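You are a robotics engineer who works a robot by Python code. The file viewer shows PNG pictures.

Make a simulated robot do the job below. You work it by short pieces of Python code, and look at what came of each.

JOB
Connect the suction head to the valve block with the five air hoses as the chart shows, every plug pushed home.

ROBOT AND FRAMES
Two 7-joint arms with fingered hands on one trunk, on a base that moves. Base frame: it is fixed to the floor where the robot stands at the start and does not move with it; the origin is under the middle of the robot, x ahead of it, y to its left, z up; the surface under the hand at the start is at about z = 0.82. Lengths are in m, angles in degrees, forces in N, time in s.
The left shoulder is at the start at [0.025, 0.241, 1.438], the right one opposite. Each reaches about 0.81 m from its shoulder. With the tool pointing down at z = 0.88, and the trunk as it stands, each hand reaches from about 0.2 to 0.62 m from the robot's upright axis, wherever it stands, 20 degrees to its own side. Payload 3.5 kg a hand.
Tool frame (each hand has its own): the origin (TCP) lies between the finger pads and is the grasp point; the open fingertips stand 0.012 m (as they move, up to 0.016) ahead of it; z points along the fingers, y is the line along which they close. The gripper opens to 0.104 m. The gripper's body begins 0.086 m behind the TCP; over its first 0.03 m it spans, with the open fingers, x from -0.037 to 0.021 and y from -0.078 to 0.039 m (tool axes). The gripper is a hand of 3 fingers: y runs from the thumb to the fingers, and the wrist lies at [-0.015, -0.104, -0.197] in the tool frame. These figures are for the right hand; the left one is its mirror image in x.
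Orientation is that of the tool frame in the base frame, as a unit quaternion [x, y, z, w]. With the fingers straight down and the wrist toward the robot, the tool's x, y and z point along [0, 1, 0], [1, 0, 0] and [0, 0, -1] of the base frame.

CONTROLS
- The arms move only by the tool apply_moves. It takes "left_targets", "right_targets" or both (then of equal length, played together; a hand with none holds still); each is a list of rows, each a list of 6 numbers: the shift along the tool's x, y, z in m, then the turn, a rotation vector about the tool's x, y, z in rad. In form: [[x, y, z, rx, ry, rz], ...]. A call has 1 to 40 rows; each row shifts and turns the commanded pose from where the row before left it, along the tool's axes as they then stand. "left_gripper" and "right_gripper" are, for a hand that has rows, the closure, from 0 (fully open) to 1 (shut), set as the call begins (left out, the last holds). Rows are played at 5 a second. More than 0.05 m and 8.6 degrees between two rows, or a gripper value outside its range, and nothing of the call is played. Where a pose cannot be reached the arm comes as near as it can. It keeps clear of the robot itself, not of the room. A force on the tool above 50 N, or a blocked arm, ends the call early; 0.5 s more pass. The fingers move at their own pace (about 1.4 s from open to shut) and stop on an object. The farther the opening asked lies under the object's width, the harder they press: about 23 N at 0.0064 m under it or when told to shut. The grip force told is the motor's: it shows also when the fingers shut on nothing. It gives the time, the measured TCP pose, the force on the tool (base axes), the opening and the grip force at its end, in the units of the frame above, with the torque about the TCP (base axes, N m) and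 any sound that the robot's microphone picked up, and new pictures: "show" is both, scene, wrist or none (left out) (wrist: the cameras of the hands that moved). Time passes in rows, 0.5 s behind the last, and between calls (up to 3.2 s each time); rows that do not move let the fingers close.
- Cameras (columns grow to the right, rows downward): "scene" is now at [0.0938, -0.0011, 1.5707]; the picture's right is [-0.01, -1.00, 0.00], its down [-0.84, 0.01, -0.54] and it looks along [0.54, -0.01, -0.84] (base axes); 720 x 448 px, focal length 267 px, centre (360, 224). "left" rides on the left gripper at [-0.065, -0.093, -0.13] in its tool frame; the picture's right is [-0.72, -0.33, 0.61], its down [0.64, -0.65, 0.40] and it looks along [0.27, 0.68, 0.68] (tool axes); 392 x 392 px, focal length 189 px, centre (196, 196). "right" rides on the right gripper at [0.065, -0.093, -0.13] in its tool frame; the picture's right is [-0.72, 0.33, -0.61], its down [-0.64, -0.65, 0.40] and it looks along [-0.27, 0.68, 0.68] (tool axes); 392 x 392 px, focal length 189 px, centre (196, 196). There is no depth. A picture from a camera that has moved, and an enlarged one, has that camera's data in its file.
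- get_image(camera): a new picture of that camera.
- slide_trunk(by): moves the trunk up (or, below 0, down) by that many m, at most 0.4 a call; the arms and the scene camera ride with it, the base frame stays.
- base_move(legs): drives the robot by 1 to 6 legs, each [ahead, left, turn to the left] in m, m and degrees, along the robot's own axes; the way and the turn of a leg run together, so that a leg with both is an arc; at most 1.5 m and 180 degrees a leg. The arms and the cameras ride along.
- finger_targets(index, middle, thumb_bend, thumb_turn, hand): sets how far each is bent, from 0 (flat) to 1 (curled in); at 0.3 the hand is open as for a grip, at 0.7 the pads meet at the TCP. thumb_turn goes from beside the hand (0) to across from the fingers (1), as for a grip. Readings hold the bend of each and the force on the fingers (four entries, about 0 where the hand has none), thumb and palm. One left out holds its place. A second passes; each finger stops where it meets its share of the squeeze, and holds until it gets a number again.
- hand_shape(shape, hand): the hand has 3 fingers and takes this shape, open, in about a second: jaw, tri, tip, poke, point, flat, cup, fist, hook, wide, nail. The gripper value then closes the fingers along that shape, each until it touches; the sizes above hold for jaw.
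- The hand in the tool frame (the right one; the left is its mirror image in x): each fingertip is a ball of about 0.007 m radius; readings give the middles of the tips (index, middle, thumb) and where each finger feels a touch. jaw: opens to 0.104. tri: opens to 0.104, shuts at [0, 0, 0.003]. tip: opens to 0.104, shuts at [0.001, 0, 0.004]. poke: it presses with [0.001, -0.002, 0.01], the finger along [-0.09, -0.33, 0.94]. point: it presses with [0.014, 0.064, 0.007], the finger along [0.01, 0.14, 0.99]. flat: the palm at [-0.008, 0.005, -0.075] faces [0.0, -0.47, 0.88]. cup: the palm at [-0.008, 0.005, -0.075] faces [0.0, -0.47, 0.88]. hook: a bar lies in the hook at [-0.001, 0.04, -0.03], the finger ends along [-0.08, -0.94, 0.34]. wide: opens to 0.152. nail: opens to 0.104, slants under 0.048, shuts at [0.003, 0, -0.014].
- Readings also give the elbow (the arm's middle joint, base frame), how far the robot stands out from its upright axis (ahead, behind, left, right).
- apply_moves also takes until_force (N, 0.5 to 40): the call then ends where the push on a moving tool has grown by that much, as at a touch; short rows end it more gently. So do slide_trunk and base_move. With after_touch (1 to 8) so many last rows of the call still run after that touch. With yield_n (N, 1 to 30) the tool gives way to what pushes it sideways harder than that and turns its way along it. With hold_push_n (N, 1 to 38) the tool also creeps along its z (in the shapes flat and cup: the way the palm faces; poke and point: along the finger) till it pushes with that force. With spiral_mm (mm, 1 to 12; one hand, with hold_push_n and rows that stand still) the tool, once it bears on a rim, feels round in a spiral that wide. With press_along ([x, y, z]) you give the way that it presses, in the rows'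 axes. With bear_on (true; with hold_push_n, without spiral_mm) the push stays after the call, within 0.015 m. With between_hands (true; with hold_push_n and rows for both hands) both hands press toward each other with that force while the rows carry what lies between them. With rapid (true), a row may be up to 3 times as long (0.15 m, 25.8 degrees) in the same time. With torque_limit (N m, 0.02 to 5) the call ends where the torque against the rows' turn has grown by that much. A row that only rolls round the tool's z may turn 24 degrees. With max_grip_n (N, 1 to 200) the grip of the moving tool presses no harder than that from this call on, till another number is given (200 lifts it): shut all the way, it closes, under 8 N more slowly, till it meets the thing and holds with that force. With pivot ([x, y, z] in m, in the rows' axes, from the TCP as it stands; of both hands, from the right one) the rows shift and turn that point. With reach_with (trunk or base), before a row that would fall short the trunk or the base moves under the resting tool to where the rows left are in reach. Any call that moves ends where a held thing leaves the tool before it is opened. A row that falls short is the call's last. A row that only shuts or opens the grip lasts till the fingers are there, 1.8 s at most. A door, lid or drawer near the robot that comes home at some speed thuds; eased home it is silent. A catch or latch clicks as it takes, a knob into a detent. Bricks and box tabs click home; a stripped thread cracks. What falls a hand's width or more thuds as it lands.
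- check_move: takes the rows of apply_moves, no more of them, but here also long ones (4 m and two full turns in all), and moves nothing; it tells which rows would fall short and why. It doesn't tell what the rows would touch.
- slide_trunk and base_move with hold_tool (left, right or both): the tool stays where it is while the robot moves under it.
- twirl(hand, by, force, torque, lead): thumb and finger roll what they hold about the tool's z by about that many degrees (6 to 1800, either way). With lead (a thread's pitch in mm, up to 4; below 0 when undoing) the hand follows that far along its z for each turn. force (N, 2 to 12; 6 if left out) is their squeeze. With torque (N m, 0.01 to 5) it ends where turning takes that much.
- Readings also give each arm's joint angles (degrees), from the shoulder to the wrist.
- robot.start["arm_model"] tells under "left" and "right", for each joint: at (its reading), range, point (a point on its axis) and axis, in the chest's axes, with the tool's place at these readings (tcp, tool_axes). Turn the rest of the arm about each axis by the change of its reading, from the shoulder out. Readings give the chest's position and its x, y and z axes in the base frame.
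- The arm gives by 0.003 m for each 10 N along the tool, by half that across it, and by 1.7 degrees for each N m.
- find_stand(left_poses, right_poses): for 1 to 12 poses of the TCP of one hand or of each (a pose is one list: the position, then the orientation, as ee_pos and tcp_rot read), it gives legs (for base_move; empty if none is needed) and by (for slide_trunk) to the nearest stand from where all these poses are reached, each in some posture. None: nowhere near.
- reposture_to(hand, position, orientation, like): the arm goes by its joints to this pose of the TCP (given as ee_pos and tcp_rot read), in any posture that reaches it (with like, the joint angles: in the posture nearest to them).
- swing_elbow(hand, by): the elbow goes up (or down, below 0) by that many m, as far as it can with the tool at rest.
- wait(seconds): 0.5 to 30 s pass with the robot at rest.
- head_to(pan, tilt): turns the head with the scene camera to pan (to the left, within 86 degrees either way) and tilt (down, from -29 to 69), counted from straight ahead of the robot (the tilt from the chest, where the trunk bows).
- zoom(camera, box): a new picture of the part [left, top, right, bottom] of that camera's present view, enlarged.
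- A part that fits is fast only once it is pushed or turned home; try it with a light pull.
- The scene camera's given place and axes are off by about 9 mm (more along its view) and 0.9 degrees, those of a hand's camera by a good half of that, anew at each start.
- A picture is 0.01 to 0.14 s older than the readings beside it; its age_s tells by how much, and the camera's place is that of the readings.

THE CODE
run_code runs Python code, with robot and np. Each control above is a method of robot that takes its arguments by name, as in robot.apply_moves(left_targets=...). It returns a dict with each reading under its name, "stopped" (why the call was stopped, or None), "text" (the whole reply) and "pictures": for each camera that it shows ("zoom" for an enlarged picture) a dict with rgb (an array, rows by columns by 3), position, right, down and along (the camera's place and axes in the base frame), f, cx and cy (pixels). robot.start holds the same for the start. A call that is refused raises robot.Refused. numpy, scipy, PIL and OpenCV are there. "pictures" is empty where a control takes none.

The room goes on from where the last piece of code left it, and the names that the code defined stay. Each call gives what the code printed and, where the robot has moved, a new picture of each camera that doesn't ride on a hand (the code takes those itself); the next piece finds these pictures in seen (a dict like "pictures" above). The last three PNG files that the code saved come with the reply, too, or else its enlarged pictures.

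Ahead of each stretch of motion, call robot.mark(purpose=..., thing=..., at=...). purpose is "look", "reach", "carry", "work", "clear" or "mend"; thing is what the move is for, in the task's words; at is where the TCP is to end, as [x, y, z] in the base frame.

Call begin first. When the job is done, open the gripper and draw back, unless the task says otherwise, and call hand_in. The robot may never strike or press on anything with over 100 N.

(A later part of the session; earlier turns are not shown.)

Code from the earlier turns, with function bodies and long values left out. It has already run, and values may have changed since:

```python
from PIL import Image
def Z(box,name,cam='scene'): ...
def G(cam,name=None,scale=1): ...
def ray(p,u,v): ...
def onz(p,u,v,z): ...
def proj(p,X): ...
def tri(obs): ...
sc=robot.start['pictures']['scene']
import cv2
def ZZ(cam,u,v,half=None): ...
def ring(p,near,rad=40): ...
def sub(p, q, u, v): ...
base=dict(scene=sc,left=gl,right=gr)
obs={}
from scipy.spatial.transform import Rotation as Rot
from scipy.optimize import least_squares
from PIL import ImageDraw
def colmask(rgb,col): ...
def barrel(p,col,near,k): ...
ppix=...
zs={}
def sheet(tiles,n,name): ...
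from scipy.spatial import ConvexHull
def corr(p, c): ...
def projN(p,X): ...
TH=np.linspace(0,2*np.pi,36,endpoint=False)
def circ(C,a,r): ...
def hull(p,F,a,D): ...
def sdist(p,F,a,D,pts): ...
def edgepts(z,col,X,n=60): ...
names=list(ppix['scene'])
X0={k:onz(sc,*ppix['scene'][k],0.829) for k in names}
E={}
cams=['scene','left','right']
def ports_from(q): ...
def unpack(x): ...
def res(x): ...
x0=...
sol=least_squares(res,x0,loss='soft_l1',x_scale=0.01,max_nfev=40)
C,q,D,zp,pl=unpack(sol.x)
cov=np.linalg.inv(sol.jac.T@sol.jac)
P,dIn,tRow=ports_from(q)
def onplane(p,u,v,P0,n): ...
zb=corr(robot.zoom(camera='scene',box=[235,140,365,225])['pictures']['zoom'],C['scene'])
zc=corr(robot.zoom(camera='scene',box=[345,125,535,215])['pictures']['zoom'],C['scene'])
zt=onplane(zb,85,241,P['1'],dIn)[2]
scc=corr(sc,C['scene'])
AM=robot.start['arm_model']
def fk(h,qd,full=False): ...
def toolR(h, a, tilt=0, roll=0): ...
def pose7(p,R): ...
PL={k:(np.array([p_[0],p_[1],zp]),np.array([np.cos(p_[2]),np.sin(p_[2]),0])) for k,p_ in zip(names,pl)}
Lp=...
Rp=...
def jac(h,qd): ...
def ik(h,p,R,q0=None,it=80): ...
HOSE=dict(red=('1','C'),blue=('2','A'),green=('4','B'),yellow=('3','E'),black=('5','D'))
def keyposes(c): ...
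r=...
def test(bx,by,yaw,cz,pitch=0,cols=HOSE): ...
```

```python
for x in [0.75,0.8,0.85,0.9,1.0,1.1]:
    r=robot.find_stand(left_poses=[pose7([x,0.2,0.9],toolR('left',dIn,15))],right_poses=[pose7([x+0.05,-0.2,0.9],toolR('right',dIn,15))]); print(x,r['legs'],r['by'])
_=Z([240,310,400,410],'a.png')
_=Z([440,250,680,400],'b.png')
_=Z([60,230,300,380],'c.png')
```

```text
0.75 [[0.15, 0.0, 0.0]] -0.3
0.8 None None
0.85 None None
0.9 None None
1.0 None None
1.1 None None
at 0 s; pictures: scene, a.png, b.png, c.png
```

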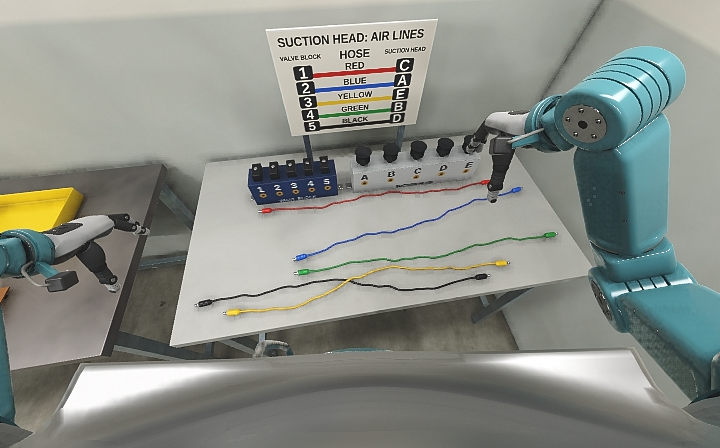

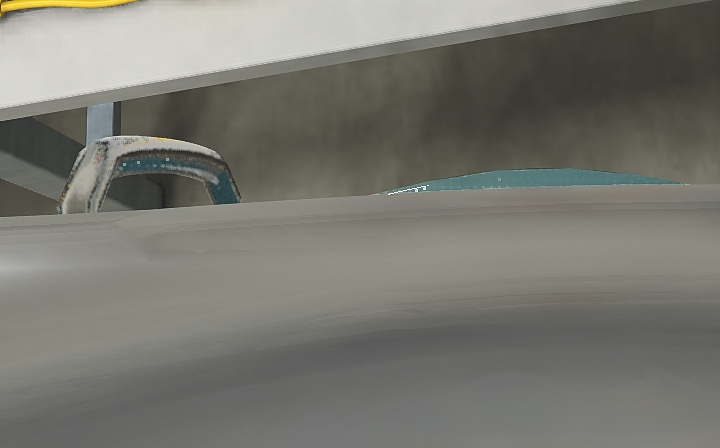

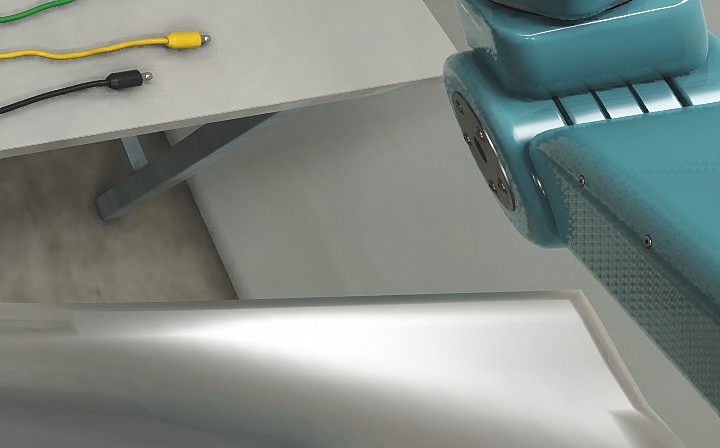

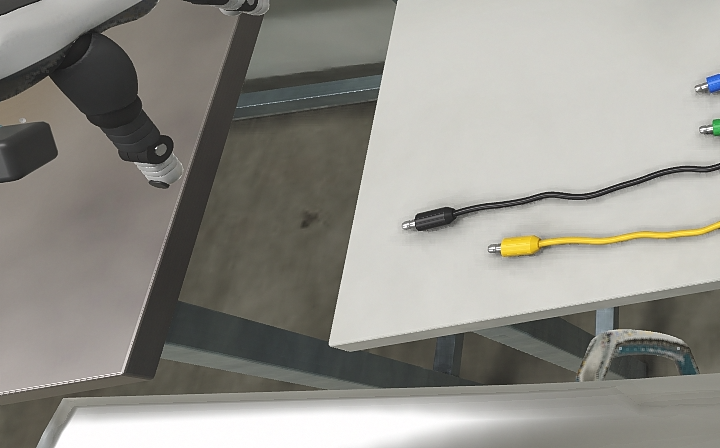

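```python
print('wall',onz(scc,495,295,0),onz(scc,519,349,0))
print('leg R foot',onz(scc,474,322,0),'handle',onz(scc,272,342,0.3),onz(scc,272,342,0.0))
for (x,y) in [(0.1,0),(-0.1,0),(-0.3,0),(-0.6,0),(0.5,0.6),(0.5,-0.6)]:
    r=robot.find_stand(left_poses=[pose7([x,y+0.2,0.9],toolR('left',dIn,15))],right_poses=[pose7([x+0.05,y-0.2,0.9],toolR('right',dIn,15))]); print(x,y,r['legs'],r['by'])
for x in [0.76,0.77,0.78,0.79]:
    r=robot.find_stand(left_poses=[pose7([x,0.2,0.9],toolR('left',dIn,15))],right_poses=[pose7([x+0.05,-0.2,0.9],toolR('right',dIn,15))]); print(x,r['legs'],r['by'])
```

```text
wall [ 0.5751 -0.834   0.    ] [ 0.2768 -0.8764  0.    ]
leg R foot [ 0.4227 -0.6676 -0.    ] handle [0.2973 0.3795 0.3   ] [0.3446 0.4694 0.    ]
0.1 0 [] 0.0
-0.1 0 [] 0.0
-0.3 0 [] -0.1
-0.6 0 [[-0.3, 0.0, 0.0]] -0.1
0.5 0.6 [[0.0, 0.375, 0.0]] -0.3
0.5 -0.6 [[0.15, -0.375, 0.0]] -0.2
0.76 [[0.15, -0.075, 0.0]] -0.3
0.77 [[0.15, 0.0, 0.0], [0.0, 0.0, 15.0]] -0.3
0.78 None None
0.79 None None
at 0 s; pictures: scene
```

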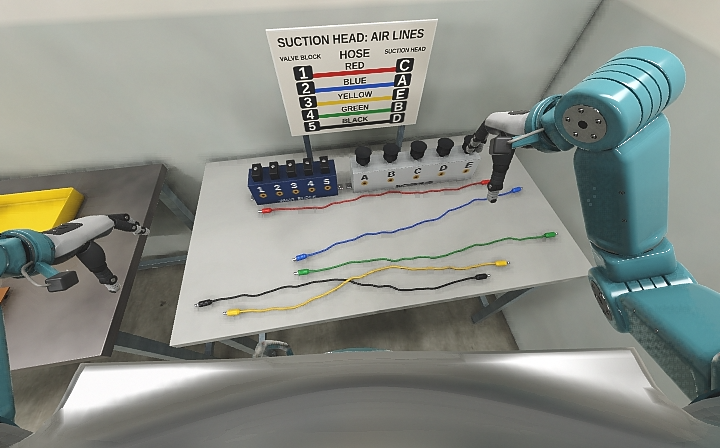

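```python
for st in [(0.16,-0.1,7.6,1.19),(0.16,-0.1,7.6,1.24),(0.16,-0.12,7.6,1.22),(0.16,-0.1,10,1.24),(0.16,-0.1,7.6,1.34)]:
    print(st,test(*st))
```

```text
(0.16, -0.1, 7.6, 1.19) {'redL': (0, 67), '1': (0, 53), 'redR': (0, 50), 'C': (0, 69), 'blueL': (0, 134), '2': (0, 62), 'blueR': (0, 78), 'A': (0, 65), 'greenL': (16, 141), '4': (0, 71), 'greenR': (0, 111), 'B': (0, 70), 'yellowL': (24, 141), '3': (0, 68), 'yellowR': (43, 141), 'E': (0, 40), 'blackL': (0, 133), '5': (0, 71), 'blackR': (76, 141), 'D': (0, 60)}
(0.16, -0.1, 7.6, 1.24) {'redL': (0, 60), '1': (0, 45), 'redR': (0, 41), 'C': (0, 63), 'blueL': (0, 126), '2': (0, 55), 'blueR': (0, 71), 'A': (0, 58), 'greenL': (0, 136), '4': (0, 64), 'greenR': (0, 104), 'B': (0, 64), 'yellowL': (0, 138), '3': (0, 61), 'yellowR': (2, 141), 'E': (0, 26), 'blackL': (0, 126), '5': (0, 65), 'blackR': (29, 141), 'D': (0, 53)}
(0.16, -0.12, 7.6, 1.22) {'redL': (0, 61), '1': (0, 43), 'redR': (0, 48), 'C': (0, 66), 'blueL': (0, 130), '2': (0, 54), 'blueR': (0, 77), 'A': (0, 58), 'greenL': (0, 140), '4': (0, 65), 'greenR': (0, 111), 'B': (0, 65), 'yellowL': (0, 138), '3': (0, 61), 'yellowR': (25, 141), 'E': (0, 39), 'blackL': (0, 126), '5': (0, 67), 'blackR': (47, 141), 'D': (0, 58)}
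(0.16, -0.1, 10, 1.24) {'redL': (0, 55), '1': (0, 39), 'redR': (0, 47), 'C': (0, 67), 'blueL': (0, 125), '2': (0, 50), 'blueR': (0, 73), 'A': (0, 62), 'greenL': (0, 135), '4': (0, 60), 'greenR': (0, 105), 'B': (0, 68), 'yellowL': (0, 137), '3': (0, 57), 'yellowR': (6, 141), 'E': (0, 35), 'blackL': (0, 125), '5': (0, 60), 'blackR': (31, 141), 'D': (0, 58)}
(0.16, -0.1, 7.6, 1.34) {'redL': (0, 32), '1': (16, 7), 'redR': (21, 5), 'C': (0, 39), 'blueL': (0, 108), '2': (0, 22), 'blueR': (0, 47), 'A': (0, 30), 'greenL': (0, 116), '4': (0, 41), 'greenR': (0, 87), 'B': (0, 41), 'yellowL': (0, 118), '3': (0, 36), 'yellowR': (0, 121), 'E': (33, 9), 'blackL': (0, 108), '5': (0, 42), 'blackR': (0, 125), 'D': (1, 11)}
at 0 s; pictures: none, as the robot has not moved
```

```python
robot.mark(purpose='reach',thing='red hose',at=[0.63,0.30,0.84])
r=robot.base_move(legs=[[0.149,-0.117,8.0]])
print(r['text'])
S=r
```

```text
time: 1.9
left_ee_pos: [0.4156, 0.3693, 1.1186]
left_tcp_rot: [0.655, 0.756, 0.001, 0.0]
left_wrist_force: [-0.4, 0.0, -0.3]
left_moment: [0.03, -0.04, 0.01]
left_width: 0.1037
left_grasp_force: 0.0
left_shape: jaw
left_bend: [0.3, 0.3, 0.3, 0.97]
left_finger forces: [0.0, 0.0, 0.0, 0.0, 0.1, 0.1]
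left_fingertips: [[-0.0065, 0.058, 0.0028], [0.0109, 0.0599, 0.0033], [0.0002, -0.0585, 0.0022]]
left_joint angles: [-15.7, 28.7, 35.0, 127.3, 44.2, -85.5, -6.3]
left_elbow: [0.0737, 0.2868, 1.1832]
right_ee_pos: [0.6, -0.2708, 1.242]
right_tcp_rot: [0.655, 0.756, 0.001, -0.001]
right_wrist_force: [-0.7, -0.2, -0.1]
right_moment: [0.01, -0.03, 0.03]
right_width: 0.1036
right_grasp_force: 0.1
right_shape: jaw
right_bend: [0.3, 0.3, 0.3, 0.97]
right_finger forces: [0.0, 0.1, 0.0, 0.0, 0.0, 0.0]
right_fingertips: [[0.0056, 0.0582, 0.0032], [-0.0106, 0.0596, 0.0046], [0.0002, -0.0589, 0.0017]]
right_joint angles: [34.1, 30.3, -18.2, 132.7, 30.3, -114.9, 36.6]
right_elbow: [0.4027, -0.4592, 1.2314]
trunk travel left (down, up): [-0.533, 0.221]
robot x, y, heading: [0.1559, -0.1052, 8.0]
stands out: [0.493, 0.24, 0.492, 0.456]
chest position: [0.1622, -0.1061, 1.439]
chest axes: [[0.99, 0.1402, -0.0157], [-0.1402, 0.9901, 0.0007], [0.0156, 0.0015, 0.9999]]
head pan, tilt: [-0.8, 57.1]
at 2 s; pictures: scene
```

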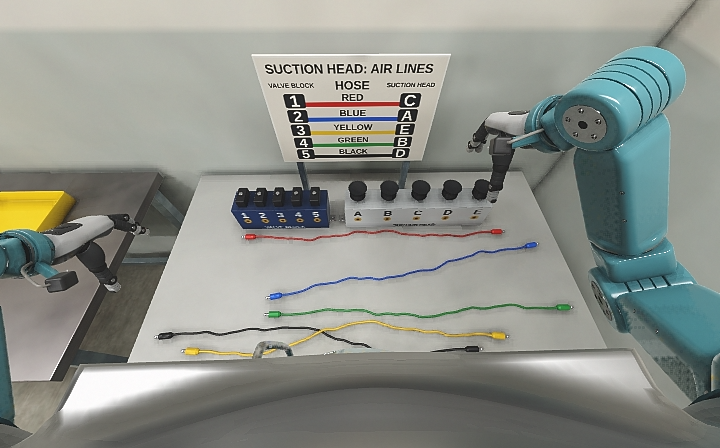

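```python
OBS=[]  # (cam, stand, pic params, kind, name, data)
def lite(p): return {k:v for k,v in p.items() if k!='rgb'}
for k in P:
    for c in obs[k]: OBS.append((c,0,lite(base[c]),'port',k,obs[k][c]))
for (c,k),pts in E.items(): OBS.append((c,0,lite(zs[c,k]),'plug',k,pts))
def inview(p,X,m=6):
    d=X-p['position']
    if d@p['along']<0.03: return None
    u,v=proj(p,X)
    return (u,v) if m<u<2*p['cx']-m and m<v<2*p['cy']-m else None
def see_ports(cam,stand,keys=None,full=None,store=True):
    full=full or G(cam); fc=corr(full,C[cam]); out={}
    for k in (keys or P):
        uv=inview(fc,P[k],10)
        if uv is None: continue
        z=ZZ(cam,*uv); zc_=corr(z,C[cam]); near=proj(zc_,P[k])
        ex=projN(zc_,circ(P[k],dIn,0.0098)); exA=cv2.contourArea(ex.astype(np.float32))
        b=ring(z,near,rad=max(25,0.015*z['f']/np.linalg.norm(P[k]-z['position'])))
        if b is None: continue
        A=np.pi*b[2][1][0]*b[2][1][1]/4
        if not 0.75<A/exA<1.3: print('skip',cam,k,round(A/exA,2)); continue
        cen=np.array(cv2.fitEllipse(ex.astype(np.float32))[0])
        px=b[1]-(cen-near); out[k]=(round(A/exA,2),np.round((px-near)*full['f']/z['f'],2))
        if store: OBS.append((cam,stand,lite(full),'port',k,sub(z,full,*px)))
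    return out
def see_plugs(cam,stand,keys,full=None):
    full=full or G(cam); fc=corr(full,C[cam]); out=[]
    for k in keys:
        F,a=PL[k]; X=F-0.016*a; uv=inview(fc,X,14)
        if uv is None: continue
        dep=(X-fc['position'])@fc['along']
        z=ZZ(cam,*uv,half=None if cam=='scene' else max(32.7,0.04*full['f']/dep)); zc_=corr(z,C[cam])
        try: pts=edgepts(zc_,k[:-1],X)
        except Exception as e: continue
        sd=sdist(zc_,F,a,D,pts)*dep/z['f']
        out.append((k,round(float(np.abs(sd).mean()*1000),1)))
        if np.abs(sd).mean()<0.005: OBS.append((cam,stand,lite(z),'plug',k,pts))
    return out
for cam in cams:
    f=G(cam); print(cam,see_ports(cam,1,full=f)); print(see_plugs(cam,1,[k for k in names if not(cam=='right' and k in('blueR','greenR'))],full=f))
robot.mark(purpose='reach',thing='red hose',at=[0.63,0.30,0.84])
S=robot.slide_trunk(by=-0.22); print(S['text'])
```

```text
scene {'1': (1.13, array([-0.27,  0.02])), '2': (1.14, array([-0.14, -0.04])), '3': (1.12, array([-0.01, -0.09])), '4': (1.12, array([ 0.08, -0.15])), '5': (1.12, array([ 0.16, -0.18])), 'A': (1.18, array([ 0.16, -0.2 ])), 'B': (1.18, array([ 0.24, -0.27])), 'C': (1.16, array([ 0.29, -0.36])), 'D': (1.17, array([ 0.22, -0.44])), 'E': (1.16, array([ 0.09, -0.51]))}
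[('redL', 0.6), ('redR', 1.8), ('blueL', 0.4), ('blueR', 1.9), ('greenL', 1.0), ('greenR', 1.9), ('yellowL', 0.4), ('yellowR', 1.6), ('blackL', 0.9), ('blackR', 1.9)]
left {'1': (1.23, array([-0.03,  0.05])), '2': (1.22, array([ 0.04, -0.07])), '3': (1.23, array([ 0.09, -0.19])), '4': (1.23, array([ 0.15, -0.27])), '5': (1.23, array([ 0.16, -0.32]))}
[('redL', 0.3), ('yellowL', 0.4), ('blackL', 3.7)]
right {'5': (1.17, array([0.7 , 0.04])), 'A': (1.1, array([0.6 , 0.02])), 'B': (1.09, array([0.71, 0.04])), 'C': (1.06, array([0.76, 0.01])), 'D': (1.05, array([ 0.72, -0.07])), 'E': (1.02, array([ 0.6 , -0.21]))}
[]
time: 5.2
left_ee_pos: [0.4147, 0.3704, 0.899]
left_tcp_rot: [0.655, 0.756, 0.001, 0.0]
left_wrist_force: [0.1, 0.0, 0.1]
left_moment: [-0.02, -0.02, -0.01]
left_width: 0.1037
left_grasp_force: 0.2
left_shape: jaw
left_bend: [0.3, 0.3, 0.3, 0.97]
left_finger forces: [0.0, 0.1, 0.0, 0.0, 0.1, 0.0]
left_fingertips: [[-0.0065, 0.058, 0.0028], [0.0109, 0.0599, 0.0033], [0.0002, -0.0585, 0.0022]]
left_joint angles: [-25.3, 34.6, 39.3, 132.3, 50.5, -76.1, -0.3]
left_elbow: [0.0567, 0.3109, 1.0037]
right_ee_pos: [0.6004, -0.2708, 1.0225]
right_tcp_rot: [0.655, 0.756, 0.0, 0.0]
right_wrist_force: [0.4, -0.4, 1.3]
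right_moment: [0.01, -0.04, 0.05]
right_width: 0.1036
right_grasp_force: 0.1
right_shape: jaw
right_bend: [0.3, 0.3, 0.3, 0.97]
right_finger forces: [0.0, 0.0, 0.0, 0.1, 0.0, 0.0]
right_fingertips: [[0.0056, 0.0582, 0.0032], [-0.0106, 0.0596, 0.0046], [0.0002, -0.0589, 0.0017]]
right_joint angles: [39.5, 37.9, -21.2, 140.9, 37.0, -115.2, 46.6]
right_elbow: [0.4296, -0.4877, 1.0259]
trunk travel left (down, up): [-0.313, 0.441]
robot x, y, heading: [0.1562, -0.1055, 8.0]
stands out: [0.492, 0.24, 0.511, 0.49]
chest position: [0.1984, -0.1004, 1.2193]
chest axes: [[0.9833, 0.1395, -0.1168], [-0.1404, 0.9901, 0.0], [0.1156, 0.0164, 0.9932]]
head pan, tilt: [-0.8, 57.1]
at 5 s; pictures: scene, 126_zoom.png, 127_zoom.png, 128_zoom.png
```

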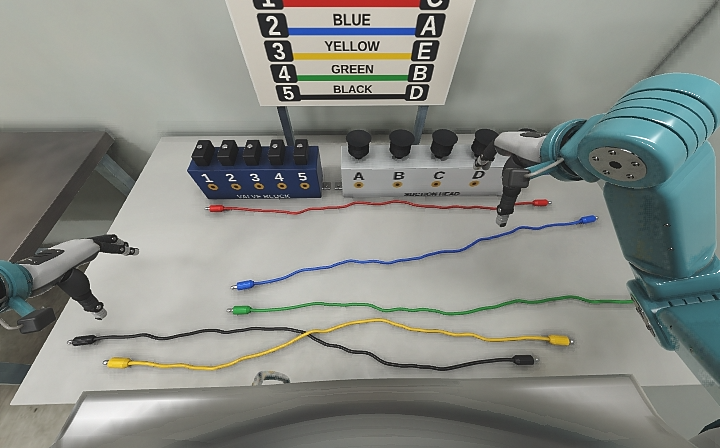

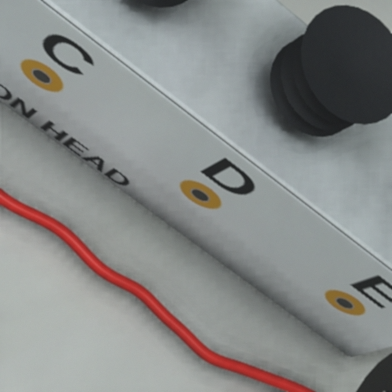

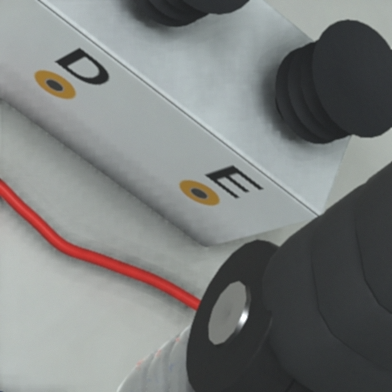

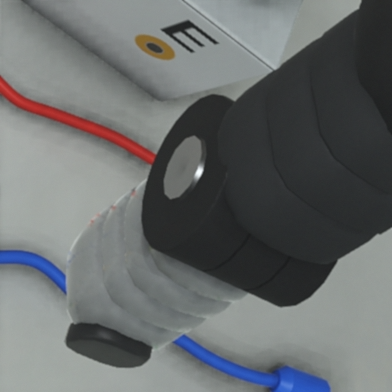

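```python
f=G('scene'); print(see_ports('scene',2,full=f)); print(see_plugs('scene',2,[k for k in names if k!='greenR'],full=f))
f=G('left'); print(see_ports('left',2,full=f)); print(see_plugs('left',2,['redL','blackL'],full=f))
f=G('right'); print(see_ports('right',2,full=f))
from scipy.sparse import lil_matrix
def BA(verbose=True):
    global C,q,D,zp,P,dIn,tRow,PL,VOFF
    views=sorted(set((o[0],o[1]) for o in OBS)); nv=len(views); n0=31+3*len(names)
    x0=np.r_[C['scene'],C['left'],C['right'],q,D[:3],0.004,zp,np.array([[PL0[k][0][0],PL0[k][0][1],np.arctan2(PL0[k][1][1],PL0[k][1][0])] for k in names]).ravel(),np.zeros(6*nv)]
    def res(x,sp=None):
        Cc={c:x[6*i:6*i+6] for i,c in enumerate(cams)}; qq=x[18:26]; DD=x[26:30]; z_=x[30]; pl=x[31:n0].reshape(-1,3); V=x[n0:].reshape(-1,6)
        r=list(Cc['scene']/[.005,.005,.008,.009,.009,.009])
        for c in ['left','right']: r+=list(Cc[c]/[.003,.003,.0045,.005,.005,.005])
        r+=[(z_-DD[0]-0.82)/0.005,(DD[3]-0.004)/0.0005]
        r+=list((V/[.0006,.0006,.0006,.001,.001,.001]).ravel())
        if sp is not None:
            for i in range(18): sp.append([i])
            sp.append([30,26]); sp.append([29])
            for i in range(6*nv): sp.append([n0+i])
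        Pp,_,_=ports_from(qq)
        for c,s,p,kind,k,dat in OBS:
            vi=views.index((c,s)); pc=corr(p,Cc[c]+V[vi]); ci=cams.index(c); cols=list(range(6*ci,6*ci+6))+list(range(n0+6*vi,n0+6*vi+6))
            if kind=='port': rr=(proj(pc,Pp[k])-dat)/0.1; cols+=list(range(18,26))
            else:
                i=names.index(k); F=np.array([pl[i,0],pl[i,1],z_]); a=np.array([np.cos(pl[i,2]),np.sin(pl[i,2]),0])
                rr=(sdist(pc,F,a,DD,dat[::2])+0.5)/2.0; cols+=list(range(26,31))+list(range(31+3*i,34+3*i))
            r+=list(rr)
            if sp is not None: sp+= [cols]*len(rr)
        return np.array(r)
    sp=[]; res(x0,sp); M=lil_matrix((len(sp),len(x0)))
    for i,cs in enumerate(sp): M[i,cs]=1
    x=x0.copy()
    from scipy.optimize._numdiff import approx_derivative,group_columns
    g=group_columns(M.tocsc())
    for it in range(8):
        r=res(x); J=approx_derivative(res,x,method='2-point',abs_step=1e-6,sparsity=(M.tocsc(),g)).toarray()
        w=1/np.sqrt(1+(r/1.5)**2); w[:20+6*nv]=1
        H=J.T@(J*w[:,None]); x=x-np.linalg.solve(H+1e-3*np.eye(len(x)),J.T@(w*r))
    C={c:x[6*i:6*i+6] for i,c in enumerate(cams)}; q=x[18:26]; D=x[26:30]; zp=x[30]; pl=x[31:n0].reshape(-1,3)
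    P,dIn,tRow=ports_from(q); VOFF=dict(zip(views,x[n0:].reshape(-1,6)))
    for k,p_ in zip(names,pl): PL0[k]=(np.array([p_[0],p_[1],zp]),np.array([np.cos(p_[2]),np.sin(p_[2]),0]))
    if verbose:
        print(C,q,np.degrees(q[3]),D,zp); print('sd',np.sqrt(np.diag(np.linalg.inv(H+1e-3*np.eye(len(x)))))[:31]); print('rms',np.sqrt(np.mean(res(x)**2)))
        for v in views: print(v,VOFF[v])
PL0=dict(PL)
BA(); PL=dict(PL0)
for k in names: print(k,PL[k][0],np.degrees(np.arctan2(PL[k][1][1],PL[k][1][0])))
print(P)
Image.fromarray(G('left')['rgb']).resize((784,784),Image.LANCZOS).save('a.png')
Image.fromarray(G('right')['rgb']).resize((784,784),Image.LANCZOS).save('b.png')
```

```text
{'1': (1.2, array([ 0.45, -0.56])), '2': (1.2, array([ 0.67, -0.6 ])), '3': (1.2, array([ 0.86, -0.62])), '4': (1.19, array([ 0.97, -0.63])), '5': (1.19, array([ 1.07, -0.67])), 'A': (1.21, array([ 1.  , -0.66])), 'B': (1.21, array([ 0.99, -0.69])), 'C': (1.19, array([ 0.92, -0.72])), 'D': (1.2, array([ 0.74, -0.76]))}
[('redL', 1.8), ('redR', 1.9), ('blueL', 1.5), ('blueR', 2.0), ('greenL', 1.8), ('yellowL', 1.2), ('yellowR', 2.9), ('blackL', 2.0), ('blackR', 2.6)]
{'1': (1.28, array([ 0.39, -1.51])), '2': (1.27, array([ 0.68, -1.79])), '3': (1.27, array([ 0.92, -2.03])), '4': (1.28, array([ 1.21, -2.31]))}
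[('redL', 0.8), ('blackL', 3.4)]
{'A': (1.19, array([1.43, 0.35])), 'B': (1.17, array([1.34, 0.32])), 'C': (1.14, array([1.1 , 0.17])), 'D': (1.13, array([ 0.78, -0.06]))}
{'scene': array([ 0.001 , -0.0051, -0.0121, -0.0009,  0.0134,  0.0072]), 'left': array([ 0.0002, -0.0003,  0.0012,  0.005 , -0.0057, -0.0018]), 'right': array([-0.0016,  0.001 ,  0.0016,  0.0025,  0.0037, -0.004 ])} [0.6754 0.308  0.8684 0.1371 0.0552 0.131  0.0946 0.0001] 7.854903944859362 [0.0081 0.0257 0.035  0.0031] 0.8275088890258915
sd [0.0021 0.002  0.0026 0.0012 0.0015 0.0021 0.0019 0.0019 0.0024 0.002  0.0016 0.0018 0.002  0.0021 0.0026 0.0022 0.0017 0.0019 0.0021 0.0018 0.0023
 0.0025 0.0001 0.0002 0.0002 0.0002 0.     0.0002 0.0002 0.0001 0.0023]
rms 2.398192074975417
('left', 0) [ 0.0003  0.0002 -0.0003  0.0011 -0.0002 -0.0006]
('left', 1) [ 0.0002 -0.0006 -0.0001  0.0006  0.0003  0.0003]
('left', 2) [-0.0005  0.0004  0.0004 -0.0015 -0.0003  0.0002]
('right', 0) [0.     0.     0.0002 0.0002 0.0002 0.0002]
('right', 1) [-0.0001 -0.0001 -0.0002  0.     -0.0002 -0.    ]
('right', 2) [-0.      0.0001  0.     -0.0001  0.0002 -0.0003]
('scene', 0) [-0.0002 -0.0002  0.0001 -0.0001 -0.     -0.0002]
('scene', 1) [ 0.0002  0.0004 -0.0001  0.0004  0.0003  0.0002]
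('scene', 2) [ 0.     -0.0003 -0.0001 -0.0003 -0.0001  0.    ]
redL [0.6391 0.3175 0.8275] 97.98953861759888
redR [ 0.7579 -0.5142  0.8275] -81.47287018601222
blueL [0.4551 0.1798 0.8275] 108.82828177522515
blueR [ 0.7211 -0.6159  0.8275] -71.11792960530566
greenL [0.4078 0.169  0.8275] 97.79978181473582
greenR [ 0.5241 -0.661   0.8275] -81.72221888464459
yellowL [0.2942 0.3522 0.8275] 94.33836744842789
yellowR [ 0.425  -0.4668  0.8275] -87.80704203809394
blackL [0.3195 0.4354 0.8275] 104.37621742500903
blackR [ 0.3843 -0.3931  0.8275] -81.94697530770271
{'1': array([0.6754, 0.308 , 0.8684]), '2': array([0.683 , 0.2534, 0.8684]), '3': array([0.6905, 0.1988, 0.8684]), '4': array([0.698 , 0.1441, 0.8684]), '5': array([0.7056, 0.0895, 0.8684]), 'A': array([ 0.7236, -0.0402,  0.8684]), 'B': array([ 0.7365, -0.134 ,  0.8684]), 'C': array([ 0.7494, -0.2277,  0.8684]), 'D': array([ 0.7624, -0.3214,  0.8684]), 'E': array([ 0.7753, -0.4152,  0.8684])}
at 5 s; pictures: a.png, b.png
```

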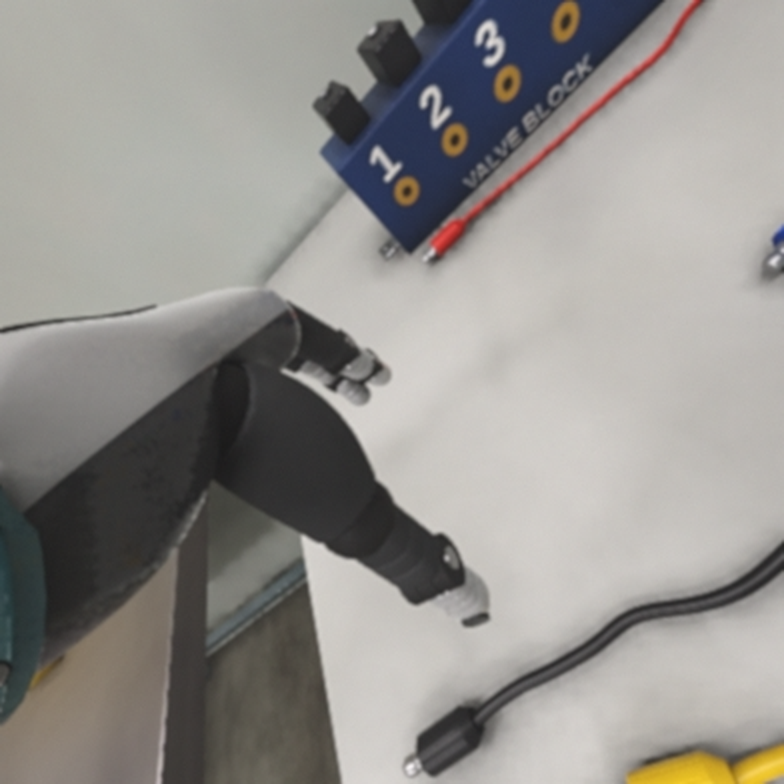

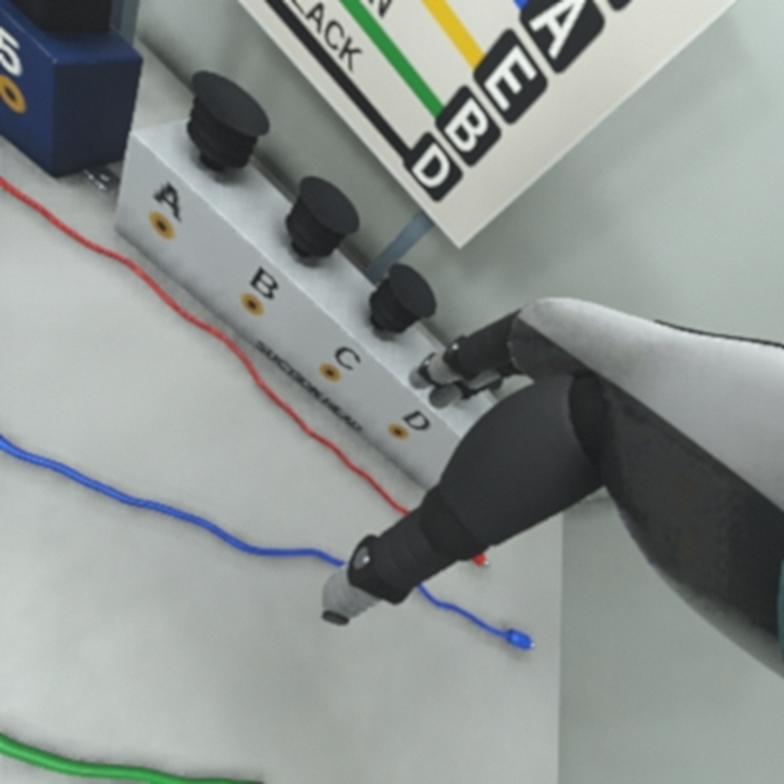

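```python
for o in list(OBS):
    c,s,p,kind,k,dat=o; pc=corr(p,C[c]+VOFF[c,s])
    if kind=='plug':
        F,a=PL0[k]; dep=(F-pc['position'])@pc['along']; sd=(sdist(pc,F,a,D,dat)+0.5)*dep/pc['f']*1000
        print(c,s,k,'%.2f %.2f'%(np.median(np.abs(sd)),np.abs(sd).max()),end=' | ')
print()
for v in sorted(VOFF):
    print(v,' '.join('%s(%.2f,%.2f)'%(o[4],*(proj(corr(o[2],C[o[0]]+VOFF[v]),P[o[4]])-o[5])) for o in OBS if (o[0],o[1])==v and o[3]=='port'))
f=G('left'); uv=proj(corr(f,C['left']),P['3']); z=ZZ('left',*uv); Image.fromarray(z['rgb']).resize((784,784),Image.LANCZOS).save('a.png')
_=Z([0,220,160,335],'b.png')
```

```text
scene 0 redL 0.23 0.78 | scene 0 blueL 0.16 1.27 | scene 0 blueR 0.19 1.48 | scene 0 greenL 0.30 1.43 | scene 0 greenR 0.19 0.83 | scene 0 yellowL 0.30 0.98 | scene 0 yellowR 0.15 0.68 | scene 0 blackL 1.02 3.14 | scene 0 blackR 0.49 3.35 | left 0 redL 0.27 1.90 | left 0 blueL 0.54 5.31 | left 0 greenL 0.35 4.52 | left 0 yellowL 0.18 1.68 | left 0 blackL 1.14 9.31 | right 0 redR 0.21 0.88 | right 0 greenR 0.26 1.83 | right 0 yellowR 0.20 0.87 | right 0 blackR 0.19 1.46 | scene 1 redL 0.20 0.76 | scene 1 redR 0.14 0.57 | scene 1 blueL 0.15 1.33 | scene 1 blueR 0.20 0.89 | scene 1 greenL 0.23 1.51 | scene 1 greenR 0.16 0.67 | scene 1 yellowL 0.20 1.43 | scene 1 yellowR 0.18 0.76 | scene 1 blackL 0.68 2.42 | scene 1 blackR 0.46 1.86 | left 1 redL 0.24 1.13 | left 1 yellowL 0.11 2.07 | left 1 blackL 1.80 10.52 | scene 2 redL 0.18 0.73 | scene 2 redR 0.13 0.79 | scene 2 blueL 0.12 1.26 | scene 2 blueR 0.15 0.71 | scene 2 greenL 0.24 1.43 | scene 2 yellowL 0.21 0.70 | scene 2 yellowR 0.13 1.00 | scene 2 blackL 1.34 3.97 | scene 2 blackR 0.85 2.39 | left 2 redL 0.14 1.81 | left 2 blackL 1.12 10.17 | 
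('left', 0) 1(0.02,-0.01) 2(0.03,0.02) 3(0.04,-0.01) 4(0.07,-0.02) 5(0.07,-0.04) A(0.10,-0.09)
('left', 1) 1(0.02,-0.01) 2(0.01,0.01) 3(0.01,0.03) 4(-0.01,0.02) 5(-0.00,-0.01)
('left', 2) 1(0.17,0.00) 2(0.05,0.04) 3(-0.01,0.03) 4(-0.10,0.02)
('right', 0) 2(-0.61,-0.47) 3(0.14,0.12) 4(0.10,0.09) 5(0.04,0.04) A(0.01,0.02) B(-0.01,-0.02) C(-0.01,-0.00) D(-0.03,-0.01) E(0.02,0.01)
('right', 1) 5(-0.02,0.01) A(0.02,-0.00) B(0.00,-0.01) C(-0.03,-0.02) D(-0.01,-0.01) E(0.04,0.03)
('right', 2) A(0.01,0.03) B(-0.03,-0.02) C(-0.01,-0.02) D(0.04,0.01)
('scene', 0) 1(-0.06,0.00) 2(-0.07,-0.01) 3(-0.06,0.01) 4(-0.05,0.03) 5(-0.03,0.02) A(-0.02,0.01) B(0.00,0.02) C(0.00,0.02) D(-0.00,0.05) E(0.08,0.03)
('scene', 1) 1(-0.01,-0.06) 2(-0.01,-0.04) 3(-0.01,-0.04) 4(-0.00,-0.02) 5(-0.00,-0.03) A(0.00,-0.05) B(0.00,-0.04) C(-0.03,-0.03) D(-0.01,-0.02) E(0.04,-0.01)
('scene', 2) 1(0.07,-0.03) 2(0.03,-0.02) 3(-0.02,-0.02) 4(-0.02,-0.03) 5(-0.04,-0.02) A(-0.05,-0.01) B(-0.03,-0.02) C(-0.05,-0.02) D(-0.03,-0.01)
at 5 s; pictures: a.png, b.png
```

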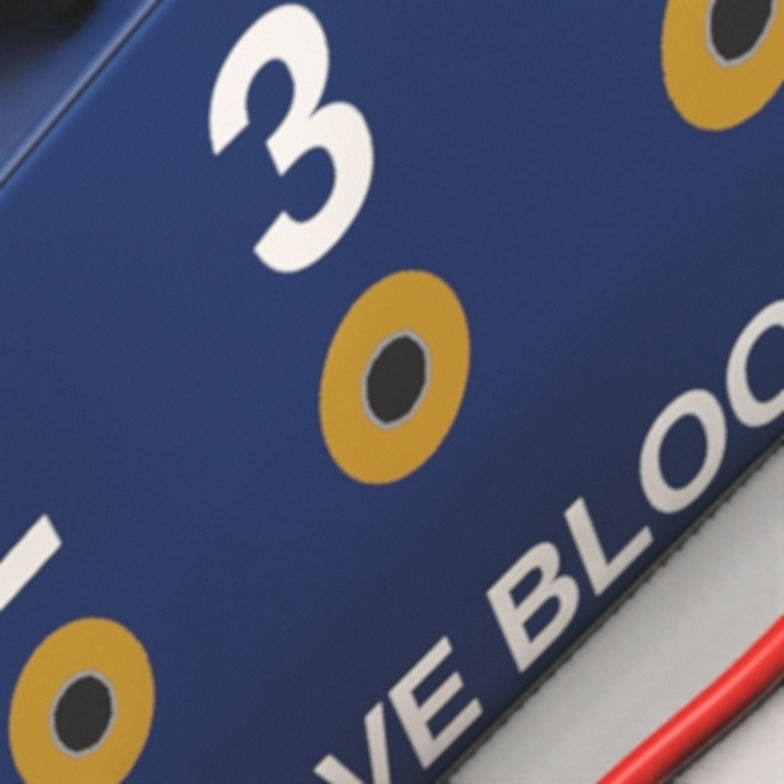

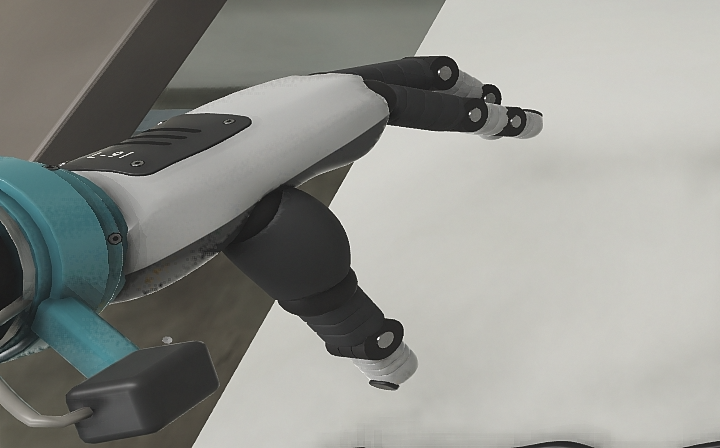

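```python
OBS=[o for o in OBS if not (o[4].startswith('black') or (o[0]=='right' and o[1]==0 and o[4]=='2') or (o[0]=='left' and o[1]==0 and o[4] in('blueL','greenL')))]
BA(); PL.update({k:PL0[k] for k in names})
def RR(S,h): return Rot.from_quat(S[h+'_tcp_rot']).as_matrix()
def TP(S,h): return np.array(S[h+'_ee_pos'])
def draw_tool(z,S,h,name,extra=[]):
    im=Image.fromarray(z['rgb']); s=784/im.width if im.width<500 else 1.5
    im=im.resize((int(im.width*s),int(im.height*s)),Image.LANCZOS); d=ImageDraw.Draw(im)
    zc_=corr(z,C[z['cam']])
    for t in list(S[h+'_fingertips'])+[[0,0,0]]+extra:
        X=TP(S,h)+RR(S,h)@np.array(t); u,v=proj(zc_,X)*s; rr=0.007*z['f']*s/((X-zc_['position'])@zc_['along'])
        d.ellipse((u-2,v-2,u+2,v+2),fill='red')
        if np.any(t): d.ellipse((u-rr,v-rr,u+rr,v+rr),outline='red')
    im.save(name)
za=robot.zoom(camera='scene',box=[60,220,160,282])['pictures']['zoom']; za['cam']='scene'; draw_tool(za,S,'left','a.png')
zb=robot.zoom(camera='left',box=[125,130,210,215])['pictures']['zoom']; zb['cam']='left'; draw_tool(zb,S,'left','b.png')
zc=robot.zoom(camera='scene',box=[455,120,555,182])['pictures']['zoom']; zc['cam']='scene'; draw_tool(zc,S,'right','c.png')
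```

```text
{'scene': array([-0.0001, -0.0052, -0.0122, -0.0023,  0.0145,  0.006 ]), 'left': array([ 0.0001, -0.0003,  0.0014,  0.0036, -0.0026, -0.0026]), 'right': array([-0.002 ,  0.0004,  0.0011,  0.0011,  0.003 , -0.0062])} [0.6735 0.3076 0.8683 0.139  0.0551 0.1308 0.0946 0.    ] 7.966485668482995 [0.0081 0.0259 0.0346 0.0029] 0.827202055417081
sd [0.0021 0.0021 0.0026 0.0013 0.0016 0.0022 0.002  0.0019 0.0024 0.0023 0.002  0.0019 0.0021 0.0021 0.0026 0.0022 0.0018 0.0019 0.0022 0.0018 0.0023
 0.0026 0.0001 0.0003 0.0002 0.0002 0.     0.0002 0.0002 0.0002 0.0023]
rms 0.3719091007102123
('left', 0) [-0.     -0.0003 -0.0005  0.0004 -0.     -0.0001]
('left', 1) [ 0.0002 -0.0003  0.0001  0.0005  0.0001  0.0002]
('left', 2) [-0.0002  0.0005  0.0004 -0.0008 -0.0002 -0.0002]
('right', 0) [ 0.0001 -0.0002  0.0004  0.      0.0005  0.0001]
('right', 1) [-0.0001 -0.0001 -0.0002  0.0003 -0.0004 -0.0001]
('right', 2) [ 0.      0.0003 -0.0002 -0.0002  0.     -0.0002]
('scene', 0) [-0.0002 -0.0001 -0.0001  0.0001  0.     -0.0001]
('scene', 1) [0.0001 0.     0.0002 0.     0.0001 0.0001]
('scene', 2) [ 0.      0.     -0.0001 -0.0001  0.      0.    ]
at 5 s; pictures: a.png, b.png, c.png
```

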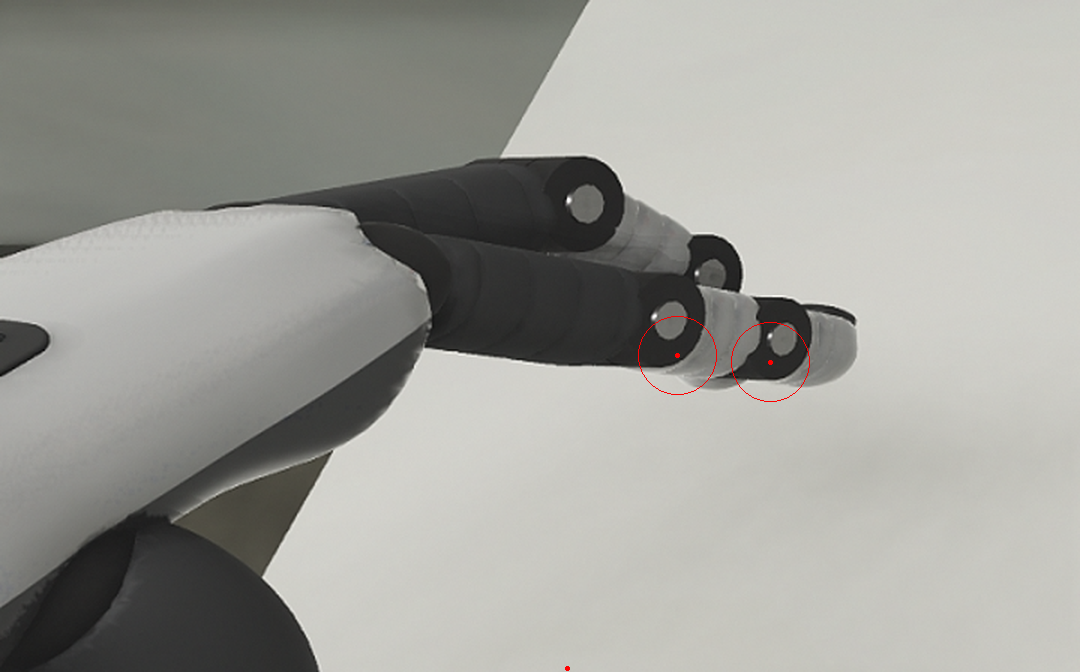

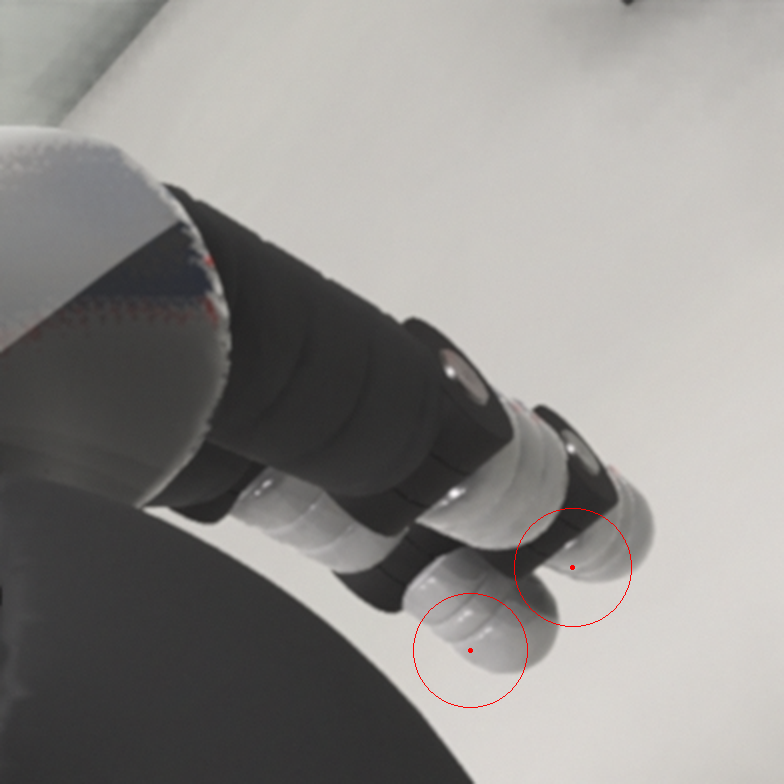

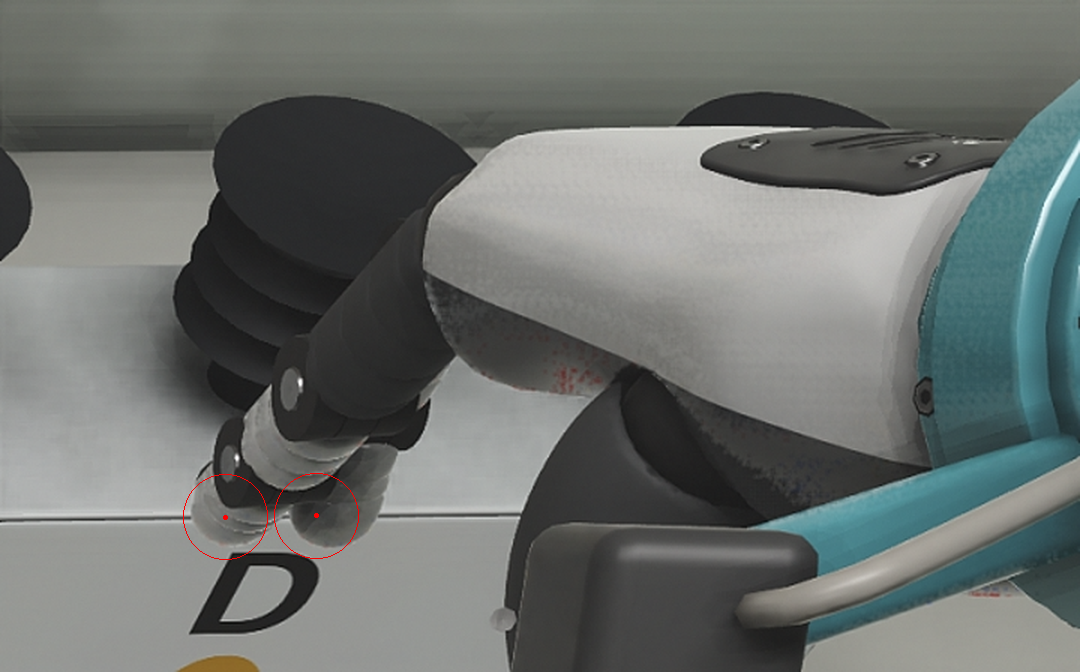

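```python
def tile_at(cam,X,span=0.04,size=400,full=None):
    full=full or G(cam); fc=corr(full,C[cam]); u,v=proj(fc,X); dep=(X-fc['position'])@fc['along']
    half=span/2*full['f']/dep
    z=ZZ(cam,u,v,half=max(half*1.1,32.7) if cam!='scene' else max(60,half*1.8))
    uu,vv=proj(corr(z,C[cam]),X); hz=span/2*z['f']/dep; s=size/(2*hz)
    M=np.array([[s,0,-(uu-hz)*s+0.5*s-0.5],[0,s,-(vv-hz)*s+0.5*s-0.5]])
    t=dict(z); t['rgb']=cv2.warpAffine(z['rgb'],M,(size,size),flags=cv2.INTER_CUBIC); t['f']=z['f']*s; t['cx']=(z['cx']-(uu-hz))*s; t['cy']=(z['cy']-(vv-hz))*s; t['cam']=cam
    return t
def grid(t,label,step=50):
    im=Image.fromarray(t['rgb']); d=ImageDraw.Draw(im)
    for x in range(0,im.width,step):
        for y in range(0,im.height,step): d.ellipse((x-1,y-1,x+1,y+1),fill='cyan')
    d.text((3,3),label,fill='red'); return im
TT=[];tl=[]
for cam,h in [('left','left'),('right','right'),('scene','left'),('scene','right')]:
    ft=np.array(S[h+'_fingertips'])
    for nm,t in (('fingers',(ft[0]+ft[1])/2),('thumb',ft[2])):
        T=tile_at(cam,TP(S,h)+RR(S,h)@t,0.05); TT.append((T,h)); tl.append(grid(T,f'{len(tl)} {cam} {h} {nm}'))
sheet(tl[:4],2,'a.png'); sheet(tl[4:],2,'b.png')
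```

```text
at 5 s; pictures: a.png, b.png
```

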